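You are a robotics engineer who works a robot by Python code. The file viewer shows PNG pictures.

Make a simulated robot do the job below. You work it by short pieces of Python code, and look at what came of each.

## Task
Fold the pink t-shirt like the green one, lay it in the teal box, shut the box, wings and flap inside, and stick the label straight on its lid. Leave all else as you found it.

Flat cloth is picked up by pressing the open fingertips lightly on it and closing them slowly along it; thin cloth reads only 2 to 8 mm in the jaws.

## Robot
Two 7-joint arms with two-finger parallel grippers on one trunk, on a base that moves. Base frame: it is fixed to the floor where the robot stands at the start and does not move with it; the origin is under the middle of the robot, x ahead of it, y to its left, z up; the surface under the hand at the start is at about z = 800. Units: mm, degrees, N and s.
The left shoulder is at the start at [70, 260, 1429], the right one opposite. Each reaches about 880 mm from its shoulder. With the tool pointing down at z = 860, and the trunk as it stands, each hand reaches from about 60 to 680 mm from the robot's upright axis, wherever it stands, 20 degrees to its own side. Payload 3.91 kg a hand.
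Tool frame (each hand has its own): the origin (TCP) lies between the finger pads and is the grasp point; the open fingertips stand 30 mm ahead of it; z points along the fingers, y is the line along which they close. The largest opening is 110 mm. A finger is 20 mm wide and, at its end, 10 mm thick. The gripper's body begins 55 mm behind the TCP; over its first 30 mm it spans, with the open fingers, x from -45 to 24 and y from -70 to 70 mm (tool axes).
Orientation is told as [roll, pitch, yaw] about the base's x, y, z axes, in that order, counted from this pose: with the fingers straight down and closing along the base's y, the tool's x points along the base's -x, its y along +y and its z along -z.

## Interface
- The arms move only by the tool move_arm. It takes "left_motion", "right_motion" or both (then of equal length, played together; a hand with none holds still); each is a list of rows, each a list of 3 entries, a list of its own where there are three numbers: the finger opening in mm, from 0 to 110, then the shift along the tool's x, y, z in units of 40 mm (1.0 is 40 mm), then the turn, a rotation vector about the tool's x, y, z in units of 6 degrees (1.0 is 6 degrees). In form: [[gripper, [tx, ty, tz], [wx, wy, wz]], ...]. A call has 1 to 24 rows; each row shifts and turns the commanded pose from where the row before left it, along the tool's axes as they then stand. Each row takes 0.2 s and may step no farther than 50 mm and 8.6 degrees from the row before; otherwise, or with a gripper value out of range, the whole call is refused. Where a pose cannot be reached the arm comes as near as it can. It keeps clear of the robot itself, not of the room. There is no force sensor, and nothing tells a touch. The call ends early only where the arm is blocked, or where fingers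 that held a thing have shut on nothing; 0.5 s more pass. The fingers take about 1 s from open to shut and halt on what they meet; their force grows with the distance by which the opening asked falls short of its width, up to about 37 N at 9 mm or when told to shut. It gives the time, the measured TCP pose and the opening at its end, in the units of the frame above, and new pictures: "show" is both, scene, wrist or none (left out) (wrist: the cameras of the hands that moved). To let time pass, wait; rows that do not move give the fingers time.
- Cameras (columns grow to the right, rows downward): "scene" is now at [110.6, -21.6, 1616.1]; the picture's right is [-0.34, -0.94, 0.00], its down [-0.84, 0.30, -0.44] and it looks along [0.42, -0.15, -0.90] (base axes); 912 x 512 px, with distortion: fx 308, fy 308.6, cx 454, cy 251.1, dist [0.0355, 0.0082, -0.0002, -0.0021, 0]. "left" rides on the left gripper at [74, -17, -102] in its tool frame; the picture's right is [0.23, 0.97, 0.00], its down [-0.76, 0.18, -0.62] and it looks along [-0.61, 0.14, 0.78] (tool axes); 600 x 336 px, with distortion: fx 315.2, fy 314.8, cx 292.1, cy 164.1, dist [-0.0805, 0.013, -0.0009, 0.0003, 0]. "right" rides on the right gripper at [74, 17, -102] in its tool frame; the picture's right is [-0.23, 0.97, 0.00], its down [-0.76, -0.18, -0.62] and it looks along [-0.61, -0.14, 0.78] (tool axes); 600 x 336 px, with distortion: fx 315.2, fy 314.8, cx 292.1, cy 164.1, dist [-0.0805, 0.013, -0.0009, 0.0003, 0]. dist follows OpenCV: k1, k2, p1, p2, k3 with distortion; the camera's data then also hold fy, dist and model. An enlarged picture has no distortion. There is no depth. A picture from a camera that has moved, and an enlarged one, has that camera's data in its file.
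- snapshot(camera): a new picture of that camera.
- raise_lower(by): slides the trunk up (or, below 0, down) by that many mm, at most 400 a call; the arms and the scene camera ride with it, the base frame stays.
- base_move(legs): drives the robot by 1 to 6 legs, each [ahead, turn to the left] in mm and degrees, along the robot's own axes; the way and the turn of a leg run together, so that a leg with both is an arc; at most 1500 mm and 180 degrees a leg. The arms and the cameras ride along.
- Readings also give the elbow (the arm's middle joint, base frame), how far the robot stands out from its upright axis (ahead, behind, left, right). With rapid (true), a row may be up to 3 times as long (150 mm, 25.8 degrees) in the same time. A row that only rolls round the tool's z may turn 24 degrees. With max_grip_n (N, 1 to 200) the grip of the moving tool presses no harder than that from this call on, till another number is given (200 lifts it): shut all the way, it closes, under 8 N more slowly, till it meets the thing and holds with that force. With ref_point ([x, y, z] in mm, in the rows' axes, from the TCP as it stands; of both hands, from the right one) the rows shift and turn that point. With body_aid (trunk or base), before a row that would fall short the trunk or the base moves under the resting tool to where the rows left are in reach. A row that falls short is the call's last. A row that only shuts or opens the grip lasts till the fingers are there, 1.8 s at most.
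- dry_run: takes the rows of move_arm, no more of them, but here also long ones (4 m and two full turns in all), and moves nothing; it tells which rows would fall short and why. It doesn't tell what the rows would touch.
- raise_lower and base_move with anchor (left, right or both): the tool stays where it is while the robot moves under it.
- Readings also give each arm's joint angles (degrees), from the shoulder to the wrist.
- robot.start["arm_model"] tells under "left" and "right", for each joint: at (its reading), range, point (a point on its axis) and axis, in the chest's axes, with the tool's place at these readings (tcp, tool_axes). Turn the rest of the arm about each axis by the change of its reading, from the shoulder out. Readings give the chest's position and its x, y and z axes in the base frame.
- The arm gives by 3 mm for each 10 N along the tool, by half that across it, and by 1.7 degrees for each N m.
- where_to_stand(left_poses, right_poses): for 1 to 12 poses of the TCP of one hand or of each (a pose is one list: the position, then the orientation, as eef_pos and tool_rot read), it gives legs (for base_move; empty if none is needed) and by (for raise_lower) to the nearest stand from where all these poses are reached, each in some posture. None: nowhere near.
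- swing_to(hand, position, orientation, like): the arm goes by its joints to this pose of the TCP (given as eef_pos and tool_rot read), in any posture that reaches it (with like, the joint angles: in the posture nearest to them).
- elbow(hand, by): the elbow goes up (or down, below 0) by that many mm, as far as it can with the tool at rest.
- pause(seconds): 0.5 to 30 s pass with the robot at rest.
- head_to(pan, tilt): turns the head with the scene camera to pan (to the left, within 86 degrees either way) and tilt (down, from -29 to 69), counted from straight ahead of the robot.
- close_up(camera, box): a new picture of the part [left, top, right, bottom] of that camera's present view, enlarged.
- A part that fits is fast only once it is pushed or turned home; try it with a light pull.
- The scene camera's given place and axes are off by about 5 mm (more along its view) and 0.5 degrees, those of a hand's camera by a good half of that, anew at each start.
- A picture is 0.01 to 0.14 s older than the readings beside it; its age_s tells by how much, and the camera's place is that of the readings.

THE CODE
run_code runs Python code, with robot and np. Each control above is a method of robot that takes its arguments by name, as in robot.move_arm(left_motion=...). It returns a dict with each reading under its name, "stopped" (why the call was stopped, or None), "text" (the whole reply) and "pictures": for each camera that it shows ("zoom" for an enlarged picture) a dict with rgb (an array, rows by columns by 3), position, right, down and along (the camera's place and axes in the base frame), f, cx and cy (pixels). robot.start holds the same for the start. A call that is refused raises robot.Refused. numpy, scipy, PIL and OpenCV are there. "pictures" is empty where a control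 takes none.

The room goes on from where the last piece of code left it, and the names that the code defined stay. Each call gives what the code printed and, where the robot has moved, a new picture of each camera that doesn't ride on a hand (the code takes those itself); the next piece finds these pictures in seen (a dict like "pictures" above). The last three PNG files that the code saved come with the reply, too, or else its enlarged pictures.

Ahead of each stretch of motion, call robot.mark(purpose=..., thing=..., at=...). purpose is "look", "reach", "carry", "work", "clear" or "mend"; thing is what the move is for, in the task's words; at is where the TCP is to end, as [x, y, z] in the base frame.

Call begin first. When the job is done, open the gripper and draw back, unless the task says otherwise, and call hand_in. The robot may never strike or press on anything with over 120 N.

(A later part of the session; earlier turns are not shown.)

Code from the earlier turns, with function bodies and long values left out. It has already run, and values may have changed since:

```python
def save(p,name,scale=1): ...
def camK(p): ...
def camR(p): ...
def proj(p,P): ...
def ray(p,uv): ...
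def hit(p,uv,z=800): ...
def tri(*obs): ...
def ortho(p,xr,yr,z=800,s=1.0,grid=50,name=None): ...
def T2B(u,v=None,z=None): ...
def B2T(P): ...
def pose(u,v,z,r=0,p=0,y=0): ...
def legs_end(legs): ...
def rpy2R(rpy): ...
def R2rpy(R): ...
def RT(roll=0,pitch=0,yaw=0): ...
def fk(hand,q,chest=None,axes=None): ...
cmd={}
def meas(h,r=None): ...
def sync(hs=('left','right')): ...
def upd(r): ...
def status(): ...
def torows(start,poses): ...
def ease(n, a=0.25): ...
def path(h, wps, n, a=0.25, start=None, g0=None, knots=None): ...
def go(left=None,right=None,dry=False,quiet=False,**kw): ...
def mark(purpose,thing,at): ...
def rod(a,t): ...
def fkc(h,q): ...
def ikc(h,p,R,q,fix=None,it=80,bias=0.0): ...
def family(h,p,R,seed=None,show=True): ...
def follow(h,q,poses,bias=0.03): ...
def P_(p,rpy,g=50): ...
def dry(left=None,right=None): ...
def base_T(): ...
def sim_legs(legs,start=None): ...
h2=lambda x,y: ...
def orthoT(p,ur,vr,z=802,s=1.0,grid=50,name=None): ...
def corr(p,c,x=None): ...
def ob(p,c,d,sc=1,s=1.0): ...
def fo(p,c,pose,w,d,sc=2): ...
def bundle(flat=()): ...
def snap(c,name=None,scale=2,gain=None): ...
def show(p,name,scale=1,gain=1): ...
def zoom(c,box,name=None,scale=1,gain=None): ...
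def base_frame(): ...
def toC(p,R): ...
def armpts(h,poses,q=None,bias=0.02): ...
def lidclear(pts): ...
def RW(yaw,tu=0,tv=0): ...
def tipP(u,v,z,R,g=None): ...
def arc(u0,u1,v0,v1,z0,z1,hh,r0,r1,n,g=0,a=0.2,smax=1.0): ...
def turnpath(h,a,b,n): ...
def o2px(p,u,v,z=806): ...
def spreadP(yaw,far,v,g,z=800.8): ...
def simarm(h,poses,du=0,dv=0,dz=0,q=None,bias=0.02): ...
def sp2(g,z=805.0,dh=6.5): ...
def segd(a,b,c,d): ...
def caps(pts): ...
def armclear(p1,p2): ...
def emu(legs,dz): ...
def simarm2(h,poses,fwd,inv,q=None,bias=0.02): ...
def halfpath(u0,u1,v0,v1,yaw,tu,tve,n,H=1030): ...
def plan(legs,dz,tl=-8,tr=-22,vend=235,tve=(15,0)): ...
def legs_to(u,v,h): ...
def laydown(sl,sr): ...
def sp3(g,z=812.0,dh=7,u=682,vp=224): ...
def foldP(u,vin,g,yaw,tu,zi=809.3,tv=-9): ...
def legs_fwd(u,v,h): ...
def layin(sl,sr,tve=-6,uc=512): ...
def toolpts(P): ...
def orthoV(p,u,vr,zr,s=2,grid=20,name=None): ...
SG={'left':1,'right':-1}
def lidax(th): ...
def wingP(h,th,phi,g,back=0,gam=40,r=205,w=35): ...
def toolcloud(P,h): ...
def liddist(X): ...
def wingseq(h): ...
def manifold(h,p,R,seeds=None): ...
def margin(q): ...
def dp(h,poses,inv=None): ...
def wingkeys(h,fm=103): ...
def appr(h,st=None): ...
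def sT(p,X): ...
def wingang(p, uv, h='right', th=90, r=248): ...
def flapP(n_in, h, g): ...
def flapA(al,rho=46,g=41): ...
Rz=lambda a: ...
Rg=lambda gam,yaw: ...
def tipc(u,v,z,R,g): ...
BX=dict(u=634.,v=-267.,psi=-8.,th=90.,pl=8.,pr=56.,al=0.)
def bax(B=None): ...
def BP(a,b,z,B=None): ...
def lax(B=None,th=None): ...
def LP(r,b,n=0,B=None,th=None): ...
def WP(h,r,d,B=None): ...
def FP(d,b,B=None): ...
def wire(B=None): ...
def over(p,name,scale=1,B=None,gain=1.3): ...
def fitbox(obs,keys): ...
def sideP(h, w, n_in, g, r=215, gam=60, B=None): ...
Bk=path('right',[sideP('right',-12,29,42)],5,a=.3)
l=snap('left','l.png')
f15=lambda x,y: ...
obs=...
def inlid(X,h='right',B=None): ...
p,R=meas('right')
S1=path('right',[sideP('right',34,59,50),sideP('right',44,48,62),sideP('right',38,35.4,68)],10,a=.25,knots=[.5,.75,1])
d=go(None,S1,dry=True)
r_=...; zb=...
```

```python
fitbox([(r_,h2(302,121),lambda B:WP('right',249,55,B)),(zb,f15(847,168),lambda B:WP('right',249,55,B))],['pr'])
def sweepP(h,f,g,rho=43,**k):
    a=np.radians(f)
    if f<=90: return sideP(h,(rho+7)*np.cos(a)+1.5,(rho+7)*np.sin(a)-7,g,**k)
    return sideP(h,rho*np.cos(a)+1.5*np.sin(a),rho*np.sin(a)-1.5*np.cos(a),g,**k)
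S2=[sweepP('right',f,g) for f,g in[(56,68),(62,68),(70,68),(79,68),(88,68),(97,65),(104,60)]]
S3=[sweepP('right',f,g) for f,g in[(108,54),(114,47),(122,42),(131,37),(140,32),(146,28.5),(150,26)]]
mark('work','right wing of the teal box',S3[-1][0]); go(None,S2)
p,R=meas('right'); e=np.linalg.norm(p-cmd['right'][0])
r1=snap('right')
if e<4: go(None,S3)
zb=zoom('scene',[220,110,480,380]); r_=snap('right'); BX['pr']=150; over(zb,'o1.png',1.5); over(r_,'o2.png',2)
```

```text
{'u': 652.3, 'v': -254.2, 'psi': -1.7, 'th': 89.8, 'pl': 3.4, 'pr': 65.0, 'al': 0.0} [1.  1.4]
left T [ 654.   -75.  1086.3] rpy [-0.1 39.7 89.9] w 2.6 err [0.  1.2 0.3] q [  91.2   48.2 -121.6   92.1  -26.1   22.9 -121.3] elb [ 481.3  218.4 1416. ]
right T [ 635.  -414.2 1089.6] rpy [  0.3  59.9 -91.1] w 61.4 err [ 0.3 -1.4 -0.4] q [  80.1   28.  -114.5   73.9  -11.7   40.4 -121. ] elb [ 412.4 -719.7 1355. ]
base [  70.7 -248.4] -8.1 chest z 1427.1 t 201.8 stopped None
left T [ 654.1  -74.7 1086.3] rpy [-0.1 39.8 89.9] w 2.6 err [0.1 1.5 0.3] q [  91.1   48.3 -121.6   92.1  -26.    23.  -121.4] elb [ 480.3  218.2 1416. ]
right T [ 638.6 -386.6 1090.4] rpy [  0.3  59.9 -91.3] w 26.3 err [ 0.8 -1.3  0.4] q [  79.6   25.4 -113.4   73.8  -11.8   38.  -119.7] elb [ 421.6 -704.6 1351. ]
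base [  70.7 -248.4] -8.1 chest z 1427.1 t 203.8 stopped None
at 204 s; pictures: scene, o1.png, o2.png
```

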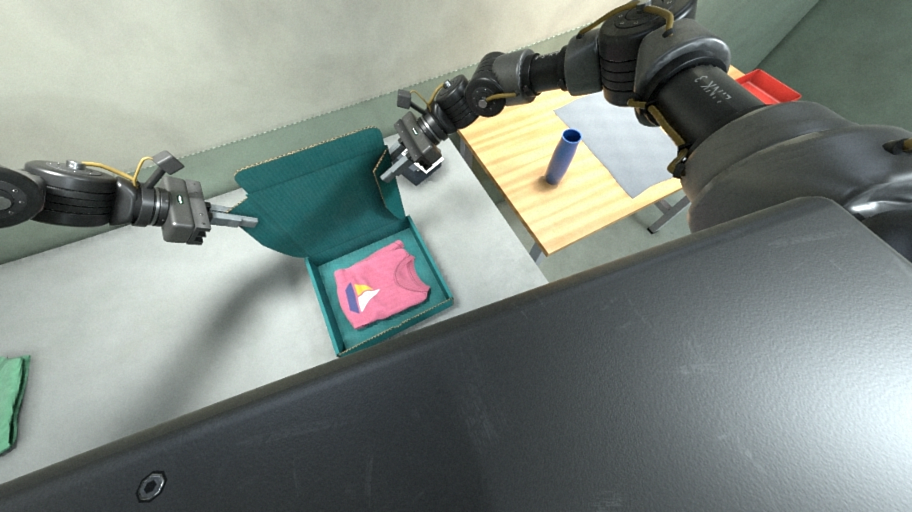

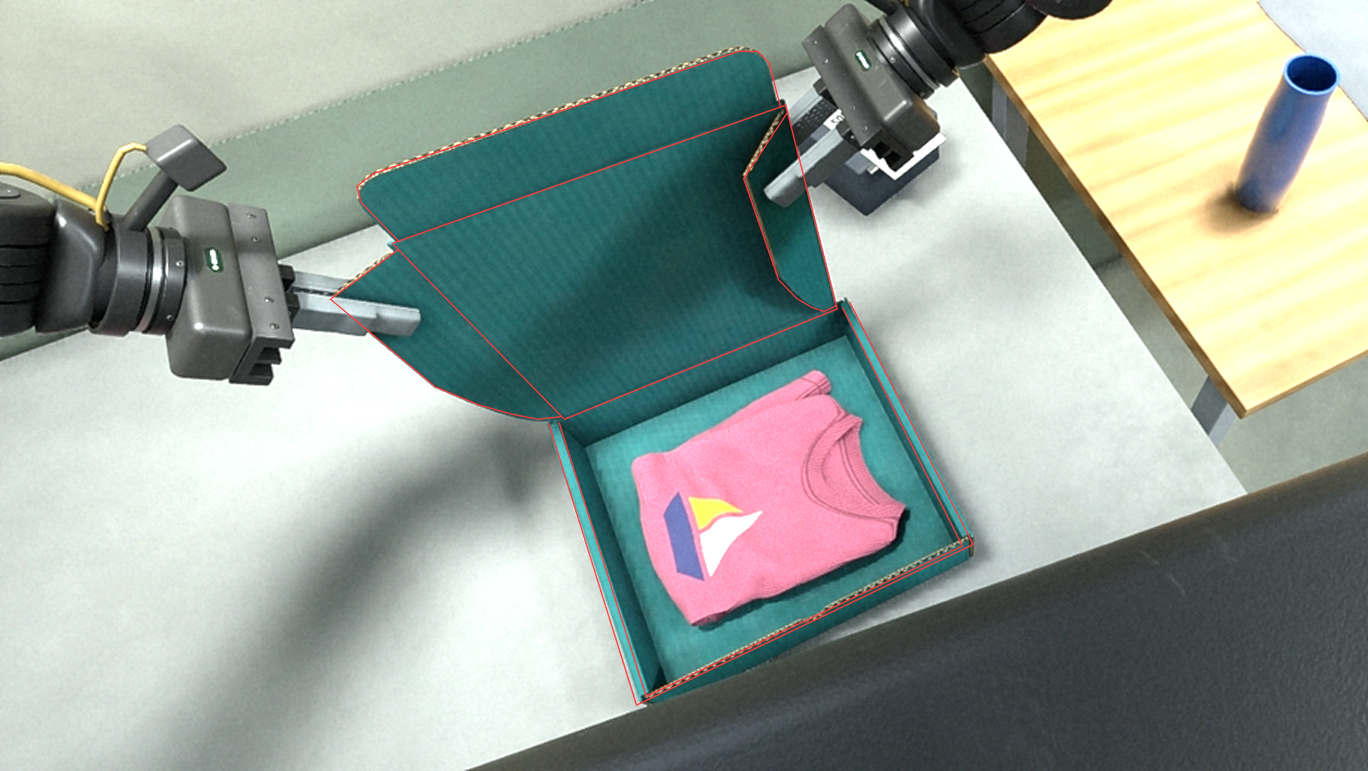

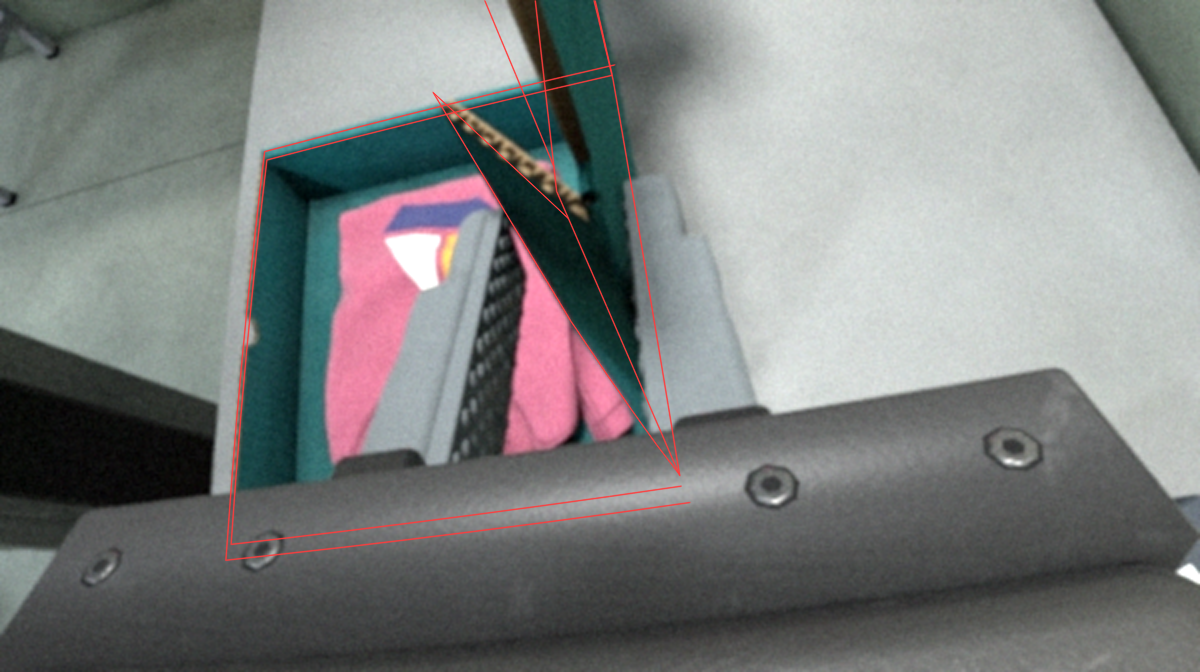

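```python
S4=[sweepP('right',f,g) for f,g in[(147,30),(138,38),(126,48),(112,57),(98,62),(85,62),(74,62),(68,62)]]
mark('clear','right wing of the teal box',S4[-1][0]); go(None,S4)
zb=zoom('scene',[220,110,480,380]); r_=snap('right'); BX['pr']=86; over(zb,'o1.png',1.5); over(r_,'o2.png',2)
```

```text
left T [ 653.9  -75.5 1086.3] rpy [-0.1 39.8 89.9] w 2.6 err [-0.1  0.7  0.3] q [  91.1   48.2 -121.6   92.1  -26.    22.9 -121.3] elb [ 481.3  218.4 1416. ]
right T [ 637.7 -442.7 1089.7] rpy [  0.2  60.  -91.3] w 61.8 err [ 0.1 -0.6 -0.3] q [  80.3   29.9 -115.1   72.   -12.    44.  -122.4] elb [ 406.3 -730.1 1357. ]
base [  70.7 -248.4] -8.1 chest z 1427.1 t 205.9 stopped None
at 206 s; pictures: scene, o1.png, o2.png
```

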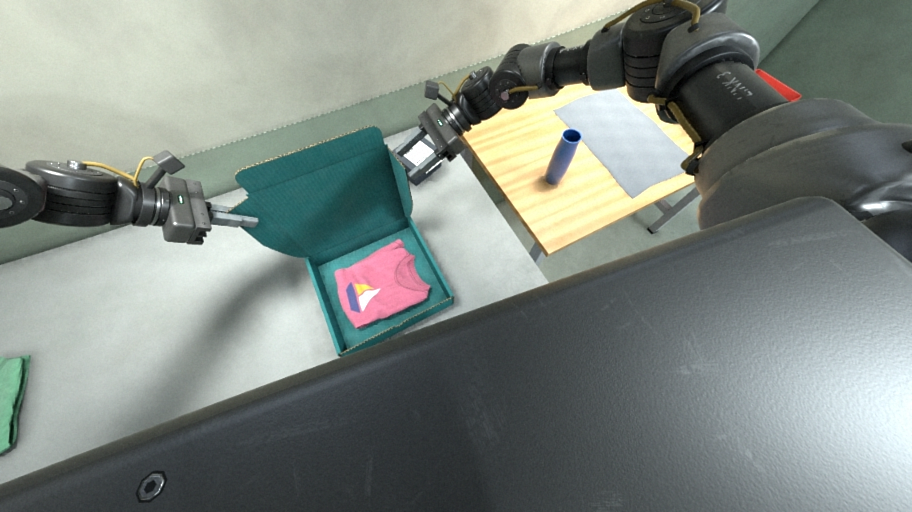

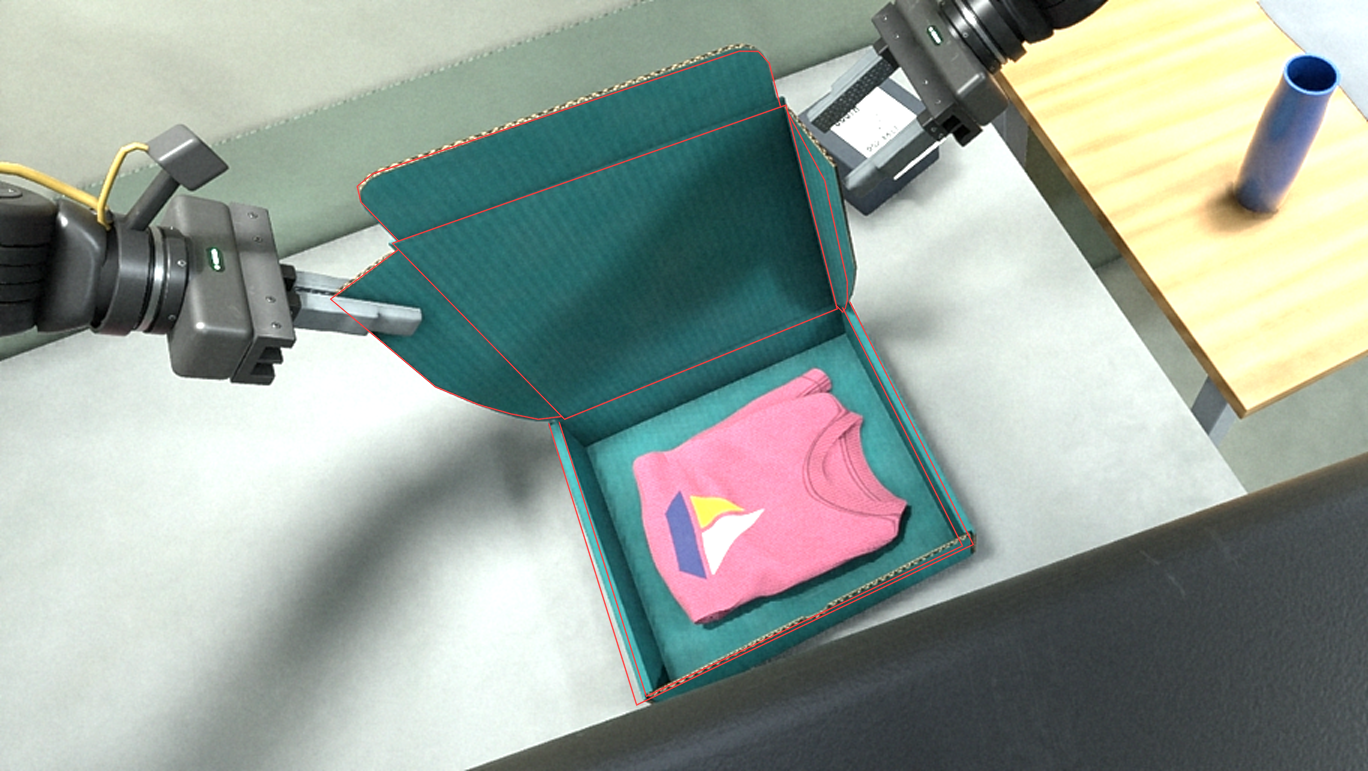

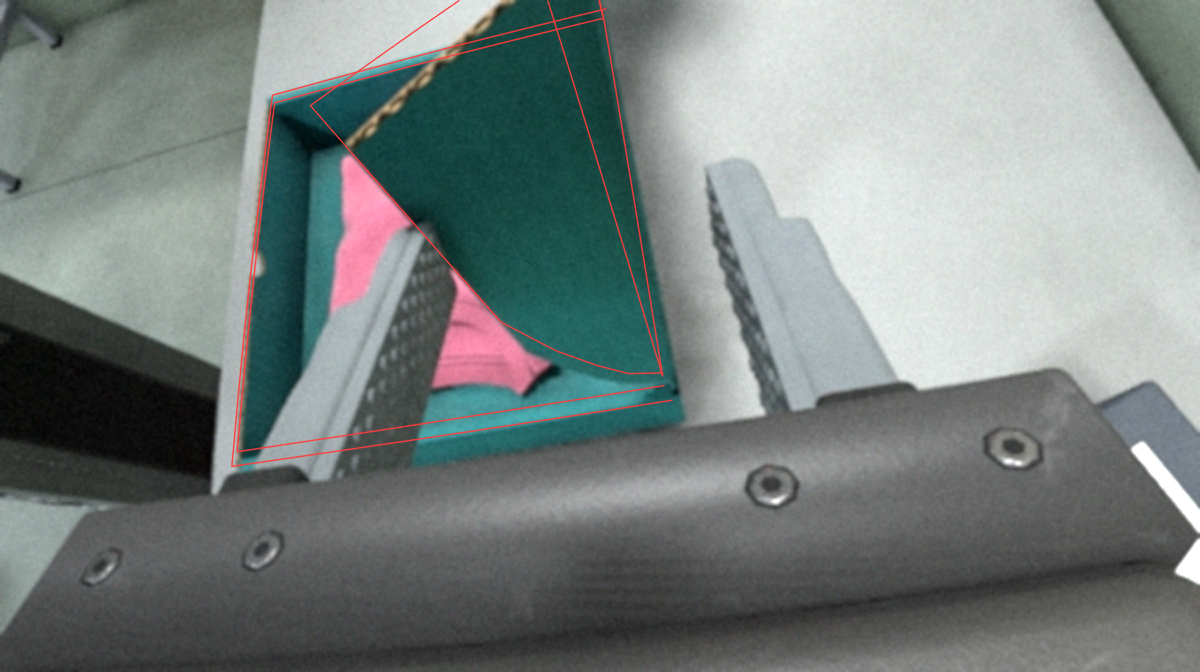

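```python
obs=[(zb,f15(645,698),lambda B:BP(-276,151.5,859,B)),(zb,f15(974,534),lambda B:BP(-276,-151.5,859,B)),(zb,f15(549,424),lambda B:BP(1,151.5,859,B)),
 (zb,f15(786,108),lambda B:WP('right',267,2,B)),(zb,f15(834,166),lambda B:WP('right',249,55,B)),(zb,f15(389,243),lambda B:LP(274,138,0,B)),(zb,f15(783,98),lambda B:LP(274,-138,0,B)),
 (r_,h2(346,146),lambda B:WP('right',249,55,B)),(r_,h2(270,101),lambda B:BP(-276,151.5,859,B))]
fitbox(obs,['u','v','psi','th','pr'])
p,R=meas('right')
for y in(-31,-38,-41): 
    q=inlid(p+R@[10,y,30]); print(y,q,np.degrees(np.arctan2(q[2],q[1]-1.5)).round(1))
zz=zoom('scene',[380,130,440,195],'z1.png'); zz=zoom('right',[170,80,270,150],'z2.png',gain=1.5)
```

```text
{'u': 656.4, 'v': -254.3, 'psi': -0.3, 'th': 89.6, 'pl': 3.4, 'pr': 74.5, 'al': 0.0} [1.8 1.5 0.4 0.7 0.9 0.7 0.2 1.  1.4]
-31 [223.6  19.9  46.6] 68.5
-38 [223.7  19.8  53.6] 71.1
-41 [223.7  19.7  56.6] 72.2
at 206 s; pictures: z1.png, z2.png
```

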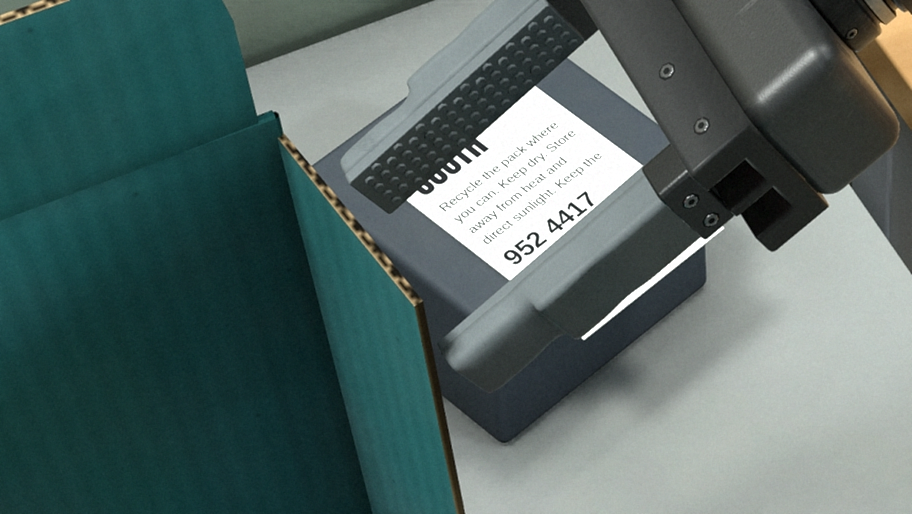

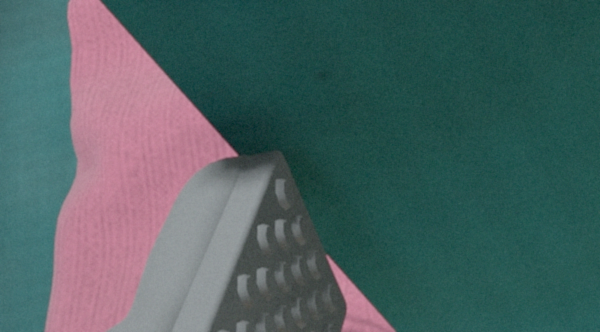

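```python
S5=[sweepP('right',f,g) for f,g in[(74,62),(84,62),(95,61),(106,56),(118,47),(130,39),(142,31),(153,23),(163,15),(170,10)]]
P=S5[-1]; S5+=[(P[0],P[1],0)]*8
mark('work','right wing of the teal box',S5[-1][0]); go(None,S5)
zb=zoom('scene',[330,110,460,240],'z1.png'); r_=snap('right','r.png')
```

```text
left T [ 654.2  -75.6 1086.3] rpy [-0.1 39.9 89.9] w 2.6 err [0.2 0.6 0.3] q [  91.1   48.2 -121.6   92.1  -26.    22.9 -121.3] elb [ 481.3  218.4 1416. ]
right T [ 650.2 -381.2 1090. ] rpy [  0.5  60.  -89.4] w 7.8 err [-0.1 -1.1  0. ] q [  79.6   22.7 -113.7   68.8  -12.4   42.  -120.6] elb [ 429.6 -688.7 1350. ]
base [  70.7 -248.4] -8.1 chest z 1427.1 t 211.4 stopped None
at 211 s; pictures: scene, z1.png, r.png
```

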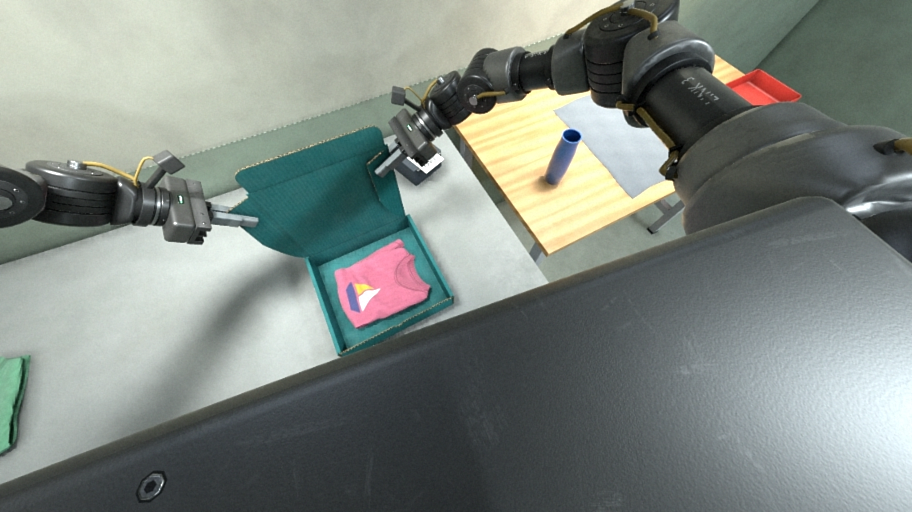

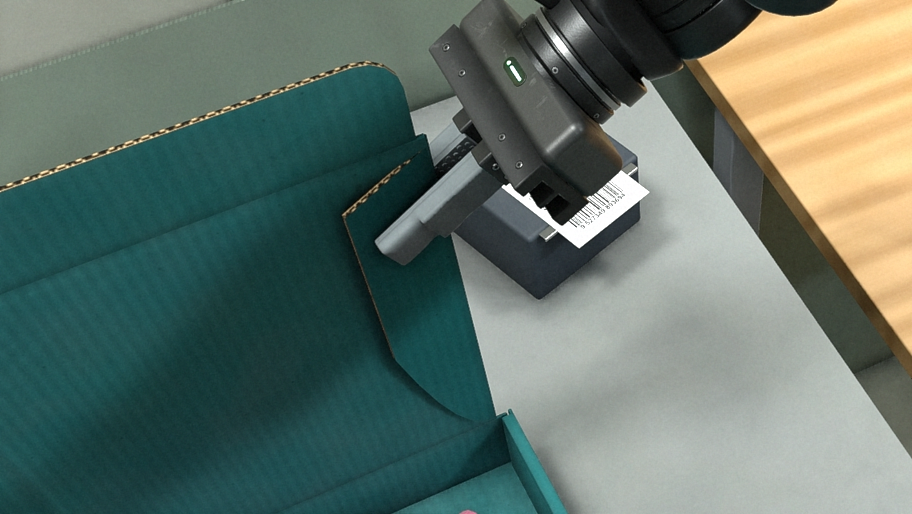

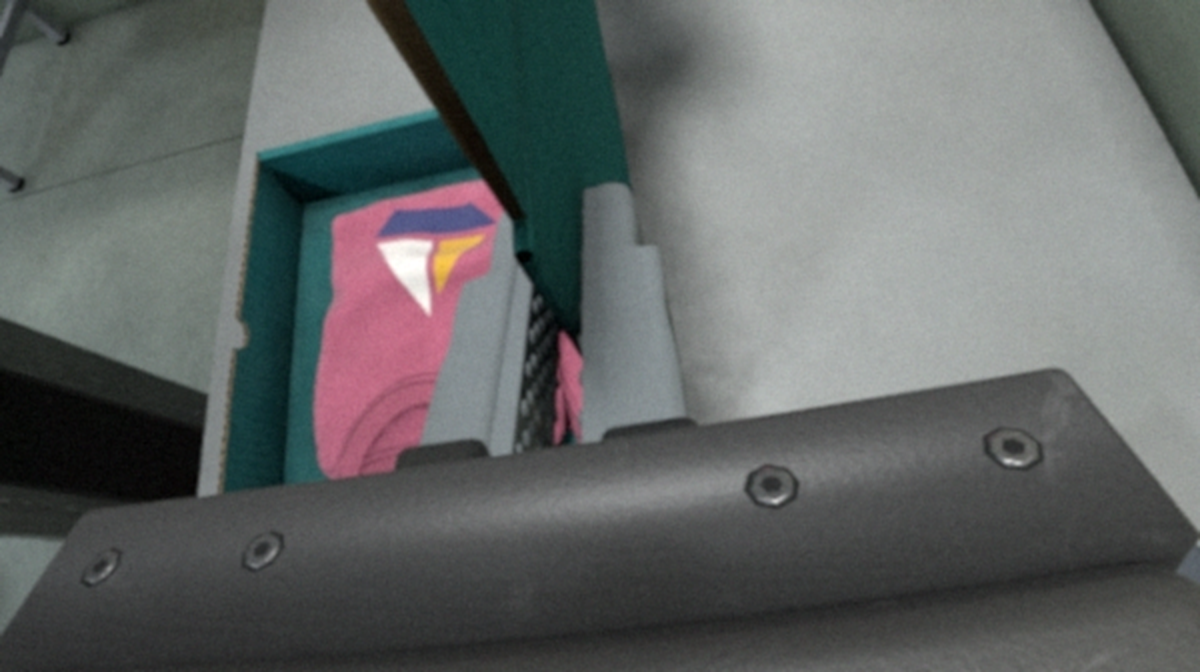

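```python
zb=zoom('scene',[220,110,480,380]); l=snap('left')
p,R=meas('left'); print(inlid(p+30*R[:,2],'left'))
def sweepL(f,g,h='left',rho=43,**k):
    a=np.radians(f)
    if f<=90:
        rr=46+4*f/90; return sideP(h,rr*np.cos(a)+1.5*np.sin(a),rr*np.sin(a)-1.5*np.cos(a)-10+3*min(1,f/45),g,**k)
    return sweepP(h,f,g,rho,**k)
p0,R0=cmd['left']
L0=[(p0,R0,20)]
L1=path('left',[sideP('left',48,13,26,r=210,gam=48),sideP('left',68,6,36,gam=56),sideP('left',66,-14,46),sideP('left',47,-15,52)],14,a=.2,g0=20,knots=[.3,.55,.78,1])
L2=[sweepL(f,g) for f,g in[(0,54),(6,56),(14,58),(23,60),(33,62),(43,62),(53,62),(63,62),(73,62),(83,62),(93,62),(102,59)]]
L3=[sweepL(f,g) for f,g in[(108,54),(118,47),(130,39),(142,31),(153,23),(163,15),(170,10)]]
d=go(L0+L1+L2+L3,None,dry=True)
for P in L1: print(inlid(P[0]+P[1]@[10,P[2]/2,30],'left'),inlid(P[0]+P[1]@[10,-P[2]/2,30],'left'))
over(zb,'o1.png',1.5)
```

```text
[203.3  22.5   1.8]
DRY {'left': (np.float64(10.9), np.float64(2.7))} every row is in reach
[210.3  17.6  12.2] [210.2  17.7  -8.3]
[211.9  24.7  12.6] [211.8  24.8  -9. ]
[214.2  34.4  13. ] [214.1  34.4 -10.4]
[216.3  43.2  13.1] [216.3  43.2 -11.9]
[218.3  51.3  13. ] [218.3  51.3 -14.3]
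[220.4  60.2  11.5] [220.4  60.2 -19.2]
[222.4  66.8   8.3] [222.4  66.8 -25.7]
[223.5  67.9   3.8] [223.5  67.9 -33.6]
[223.5  67.4  -5.2] [223.5  67.4 -46.3]
[223.5  66.4 -13. ] [223.5  66.4 -57.7]
[223.7  64.1 -14.8] [223.7  64.1 -62.2]
[223.6  57.  -15.4] [223.6  57.  -65.1]
[223.7  50.4 -15.3] [223.7  50.4 -66.5]
[223.7  47.  -15. ] [223.7  47.  -67. ]
at 211 s; pictures: scene, o1.png
```

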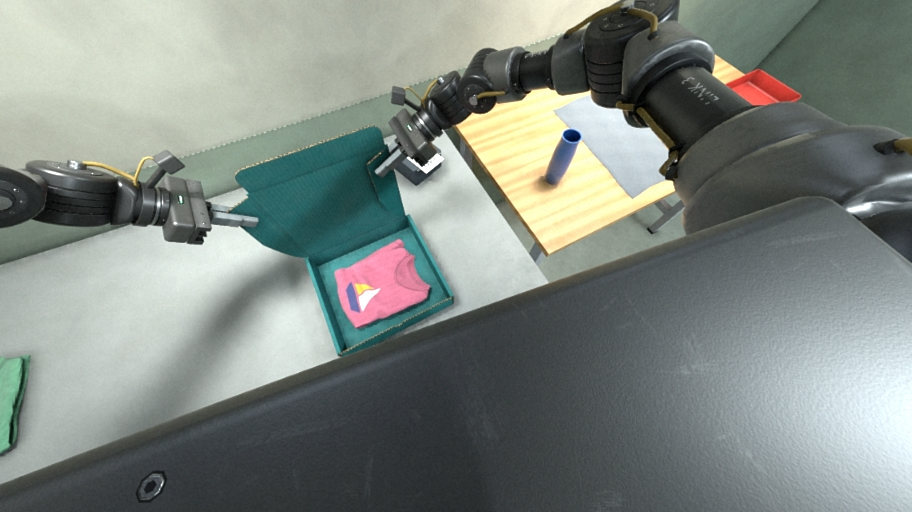

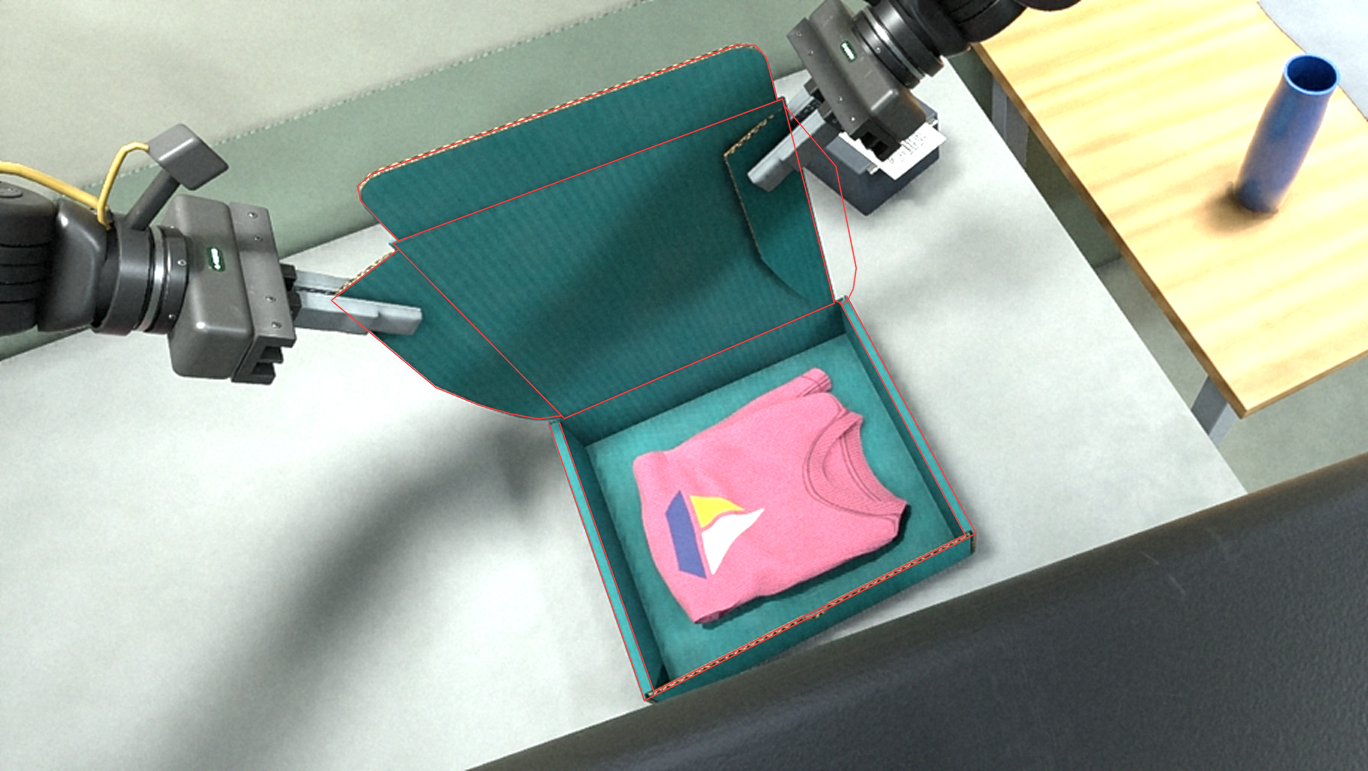

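```python
mark('reach','left wing of the teal box',L1[-1][0])
pr_=cmd['right']; go(L0+L1,[(pr_[0],pr_[1],0)],max_grip_n=30)
zb=zoom('scene',[200,110,480,380]); l=snap('left'); over(zb,'o1.png',1.5); over(l,'o2.png',2,gain=1.6)
```

```text
left T [ 697.3  -36.2 1090.8] rpy [-0.4 60.2 89. ] w 51.8 err [0.2 3.3 0.5] q [  79.2   50.2 -114.2   72.   -11.9   49.5 -125.7] elb [ 467.   228.8 1365. ]
right T [ 650.3 -382.1 1090. ] rpy [  0.3  60.  -89.9] w 7.8 err [-0. -2.  0.] q [  79.5   22.9 -113.5   68.9  -12.3   41.8 -120.4] elb [ 428.8 -689.9 1349. ]
base [  70.7 -248.4] -8.1 chest z 1427.1 t 215.2 stopped None
at 215 s; pictures: scene, o1.png, o2.png
```

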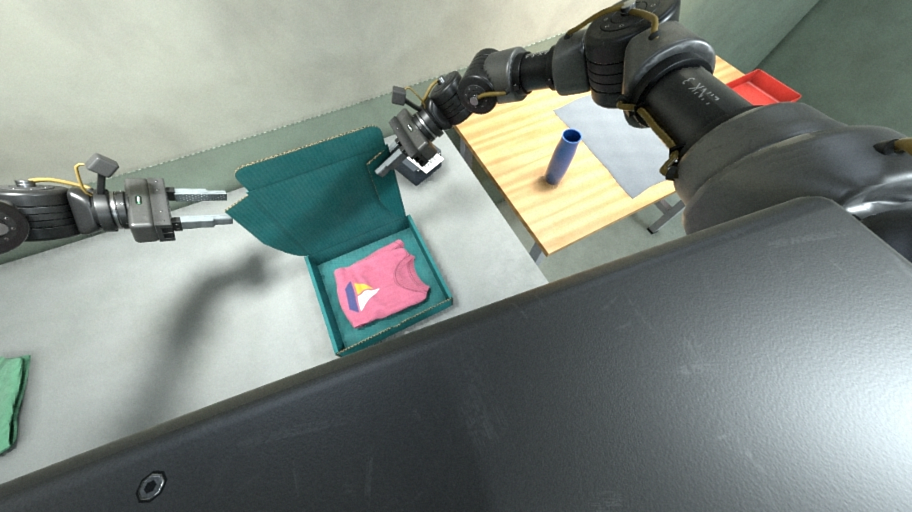

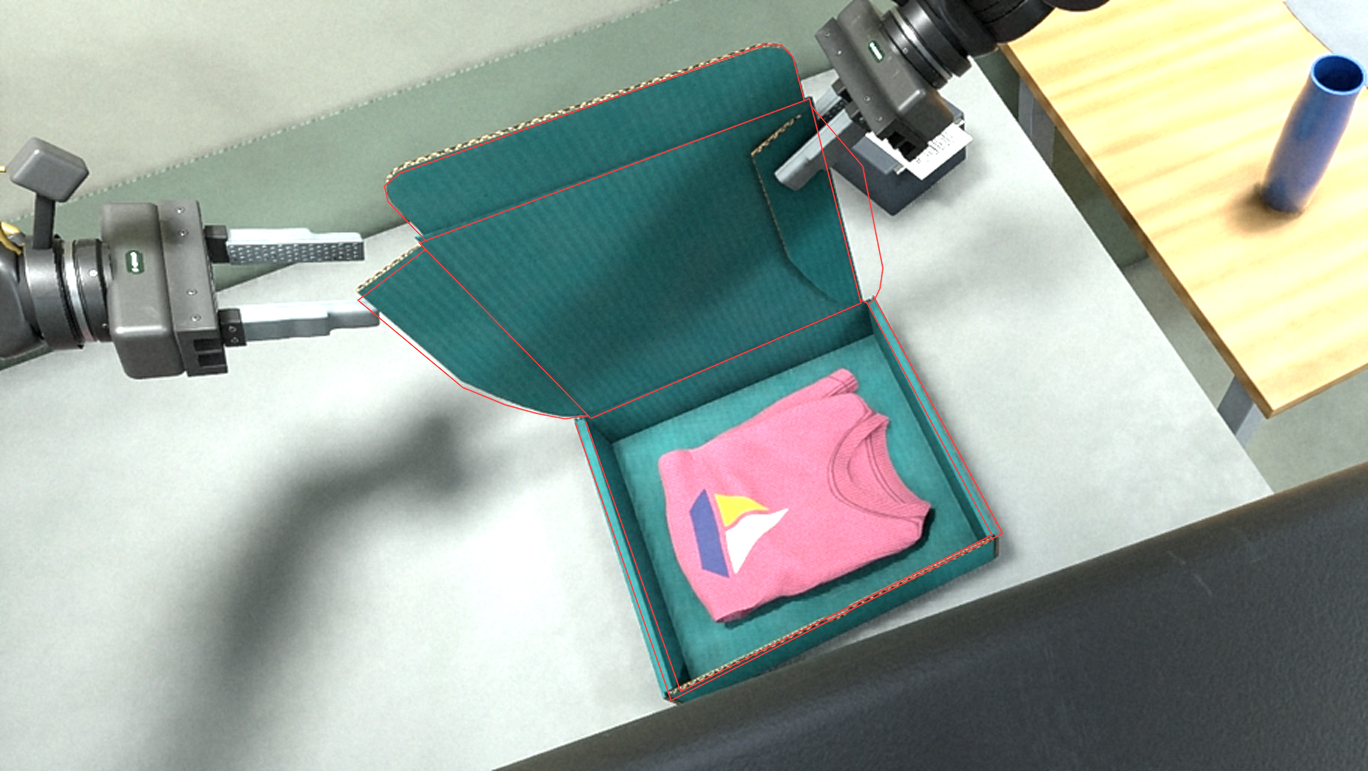

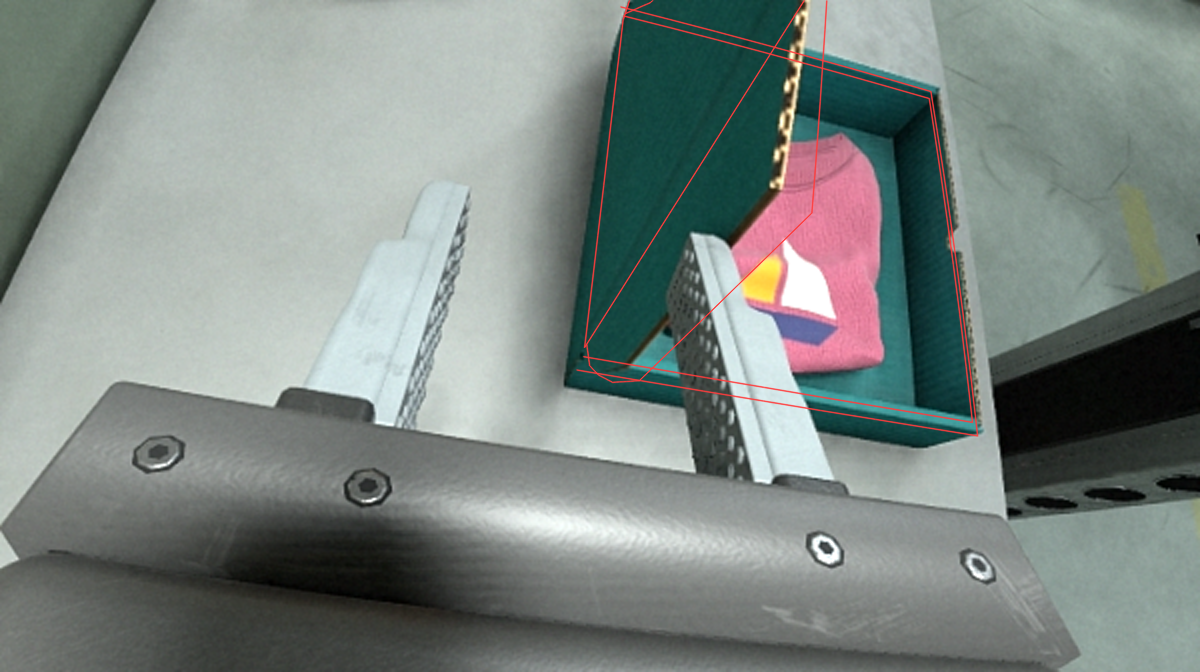

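```python
obs=[(zb,f15(666,695),lambda B:BP(-276,151.5,859,B)),(zb,f15(998,536),lambda B:BP(-276,-151.5,859,B)),(zb,f15(574,419),lambda B:BP(1,151.5,859,B)),
 (zb,f15(358,291),lambda B:WP('left',249,55,B)),(zb,f15(417,238),lambda B:LP(274,138,0,B)),(zb,f15(809,98),lambda B:LP(274,-138,0,B)),(l,h2(776,189),lambda B:WP('left',249,55,B)),(l,h2(982,430),lambda B:BP(-276,151.5,859,B))]
fitbox(obs,['u','v','psi','th','pl'])
X,e=tri((zb,f15(358,291)),(l,h2(776,189))); print(inlid(X,'left'),e)
p,R=meas('left'); print([inlid(p+R@[10,y,30],'left') for y in(26,36,-26)])
```

```text
{'u': 657.9, 'v': -255.5, 'psi': -0.9, 'th': 89.8, 'pl': -0.8, 'pr': 74.5, 'al': 0.0} [2.3 3.1 2.2 0.9 0.6 2.  2.2 7. ]
[249.3  53.7  -0.3] [1.2, 1.2]
[array([224.4,  51.8, -11. ]), array([224.4,  51.8,  -1. ]), array([224.4,  52. , -63. ])]
at 215 s; pictures: none, as the robot has not moved
```

```python
M=[sideP('left',57,-11,52),sideP('left',59,-17,52),sideP('left',52,-18,52),sideP('left',46,-17,52)]
L2=[sweepL(f,g) for f,g in[(0,54),(6,56),(14,58),(23,60),(33,62),(43,62),(53,62),(63,62),(73,62),(83,62),(93,62),(102,59)]]
mark('mend','left wing of the teal box',M[-1][0]); go(M,None)
p,R=meas('left')
if np.linalg.norm(p-cmd['left'][0])<2:
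    mark('work','left wing of the teal box',L2[-1][0]); go(L2,None)
BX['pl']=102
zb=zoom('scene',[200,110,480,380]); l=snap('left'); over(zb,'o1.png',1.5); over(l,'o2.png',2,gain=1.6)
```

```text
left T [ 703.2  -41.4 1091. ] rpy [-0.4 60.2 88.9] w 51.8 err [-0.2  0.8  0.8] q [  79.1   49.1 -113.9   70.7  -12.    49.9 -125.5] elb [ 471.3  222.5 1364. ]
right T [ 650.3 -380.9 1089.9] rpy [  0.5  60.  -89.7] w 7.8 err [ 0.  -0.7 -0.1] q [  79.5   22.8 -113.5   69.   -12.3   41.6 -120.4] elb [ 429.6 -688.7 1349. ]
base [  70.7 -248.4] -8.1 chest z 1427.1 t 216.4 stopped None
left T [ 645.4  -91.8 1090.4] rpy [-0.4 59.8 88.7] w 58.8 err [-1.3  3.   0.5] q [  78.5   52.4 -112.7   88.5  -11.9   34.9 -124.2] elb [ 457.8  239.2 1365. ]
right T [ 650.7 -383.6 1090. ] rpy [  0.1  60.  -89.8] w 7.8 err [ 0.4 -3.4  0. ] q [  79.6   22.8 -113.7   68.5  -12.5   42.4 -120.5] elb [ 429.6 -688.7 1350. ]
base [  70.7 -248.4] -8.1 chest z 1427.1 t 219.4 stopped None
at 219 s; pictures: scene, o1.png, o2.png
```

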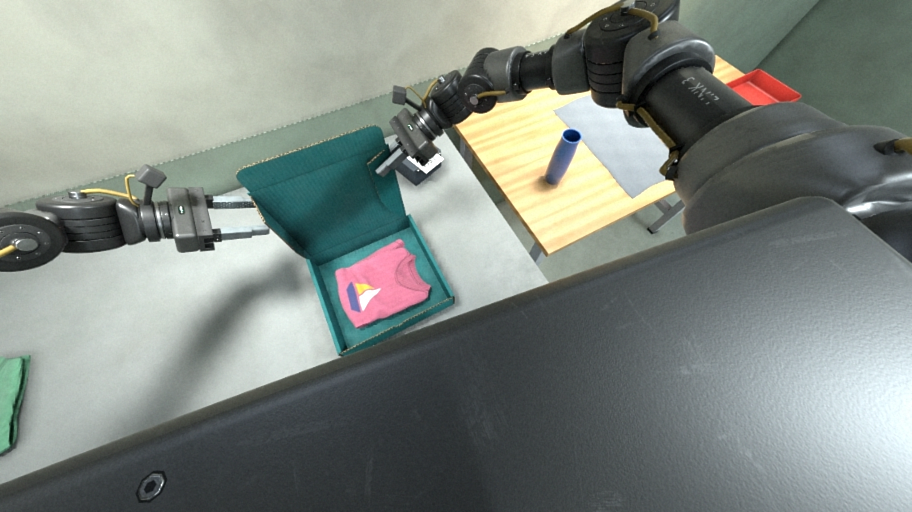

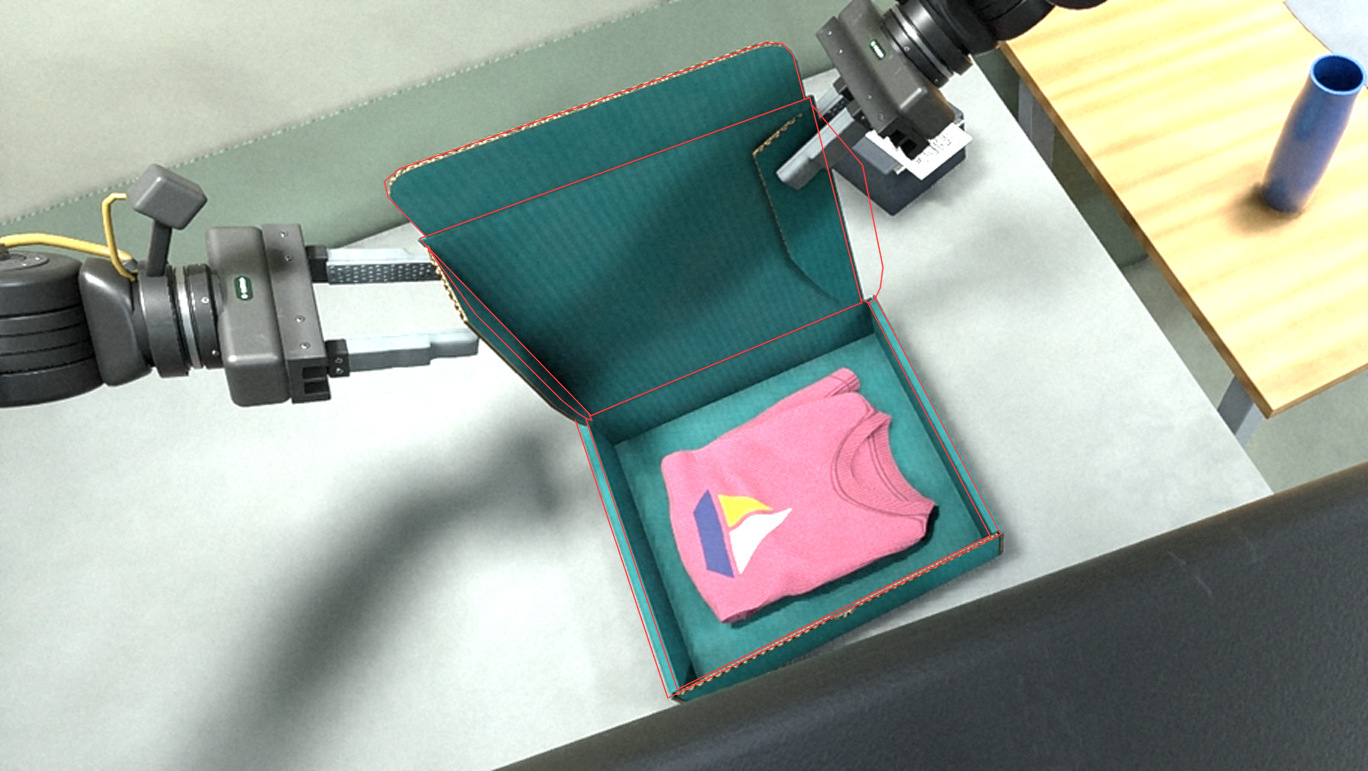

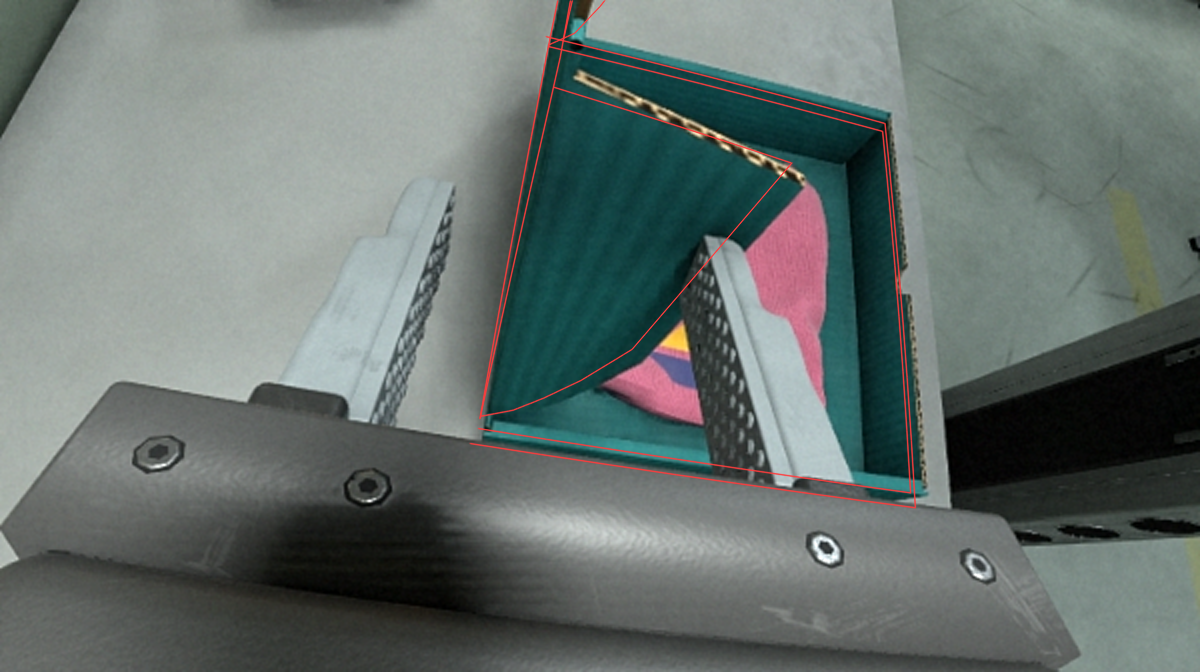

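```python
BX.update(u=656.5,v=-258.0,psi=0.0)
L3=[sweepL(f,g) for f,g in[(105,57),(112,52),(121,46),(131,39),(142,31),(153,23),(163,15),(170,10)]]
P=L3[-1]; L3+=[(P[0],P[1],0)]*6
mark('work','left wing of the teal box',L3[-1][0]); go(L3,None,max_grip_n=30)
BX['pl']=172; BX['pr']=172
zb=zoom('scene',[200,110,480,380]); l=snap('left'); over(zb,'o1.png',1.5); over(l,'o2.png',2,gain=1.6)
```

```text
left T [ 650.9 -128.8 1090. ] rpy [-0.3 59.8 89.2] w 7.4 err [-0.8  3.3  0. ] q [  78.7   48.4 -112.9   88.7  -10.1   31.2 -121. ] elb [ 473.1  218.8 1361. ]
right T [ 650.4 -383.2 1089.9] rpy [  0.4  59.9 -89.1] w 7.8 err [ 0.1 -3.1 -0.1] q [  79.7   22.7 -113.9   68.5  -12.5   42.6 -120.8] elb [ 429.6 -688.7 1350. ]
base [  70.7 -248.4] -8.1 chest z 1426.6 t 222.7 stopped None
at 223 s; pictures: scene, o1.png, o2.png
```

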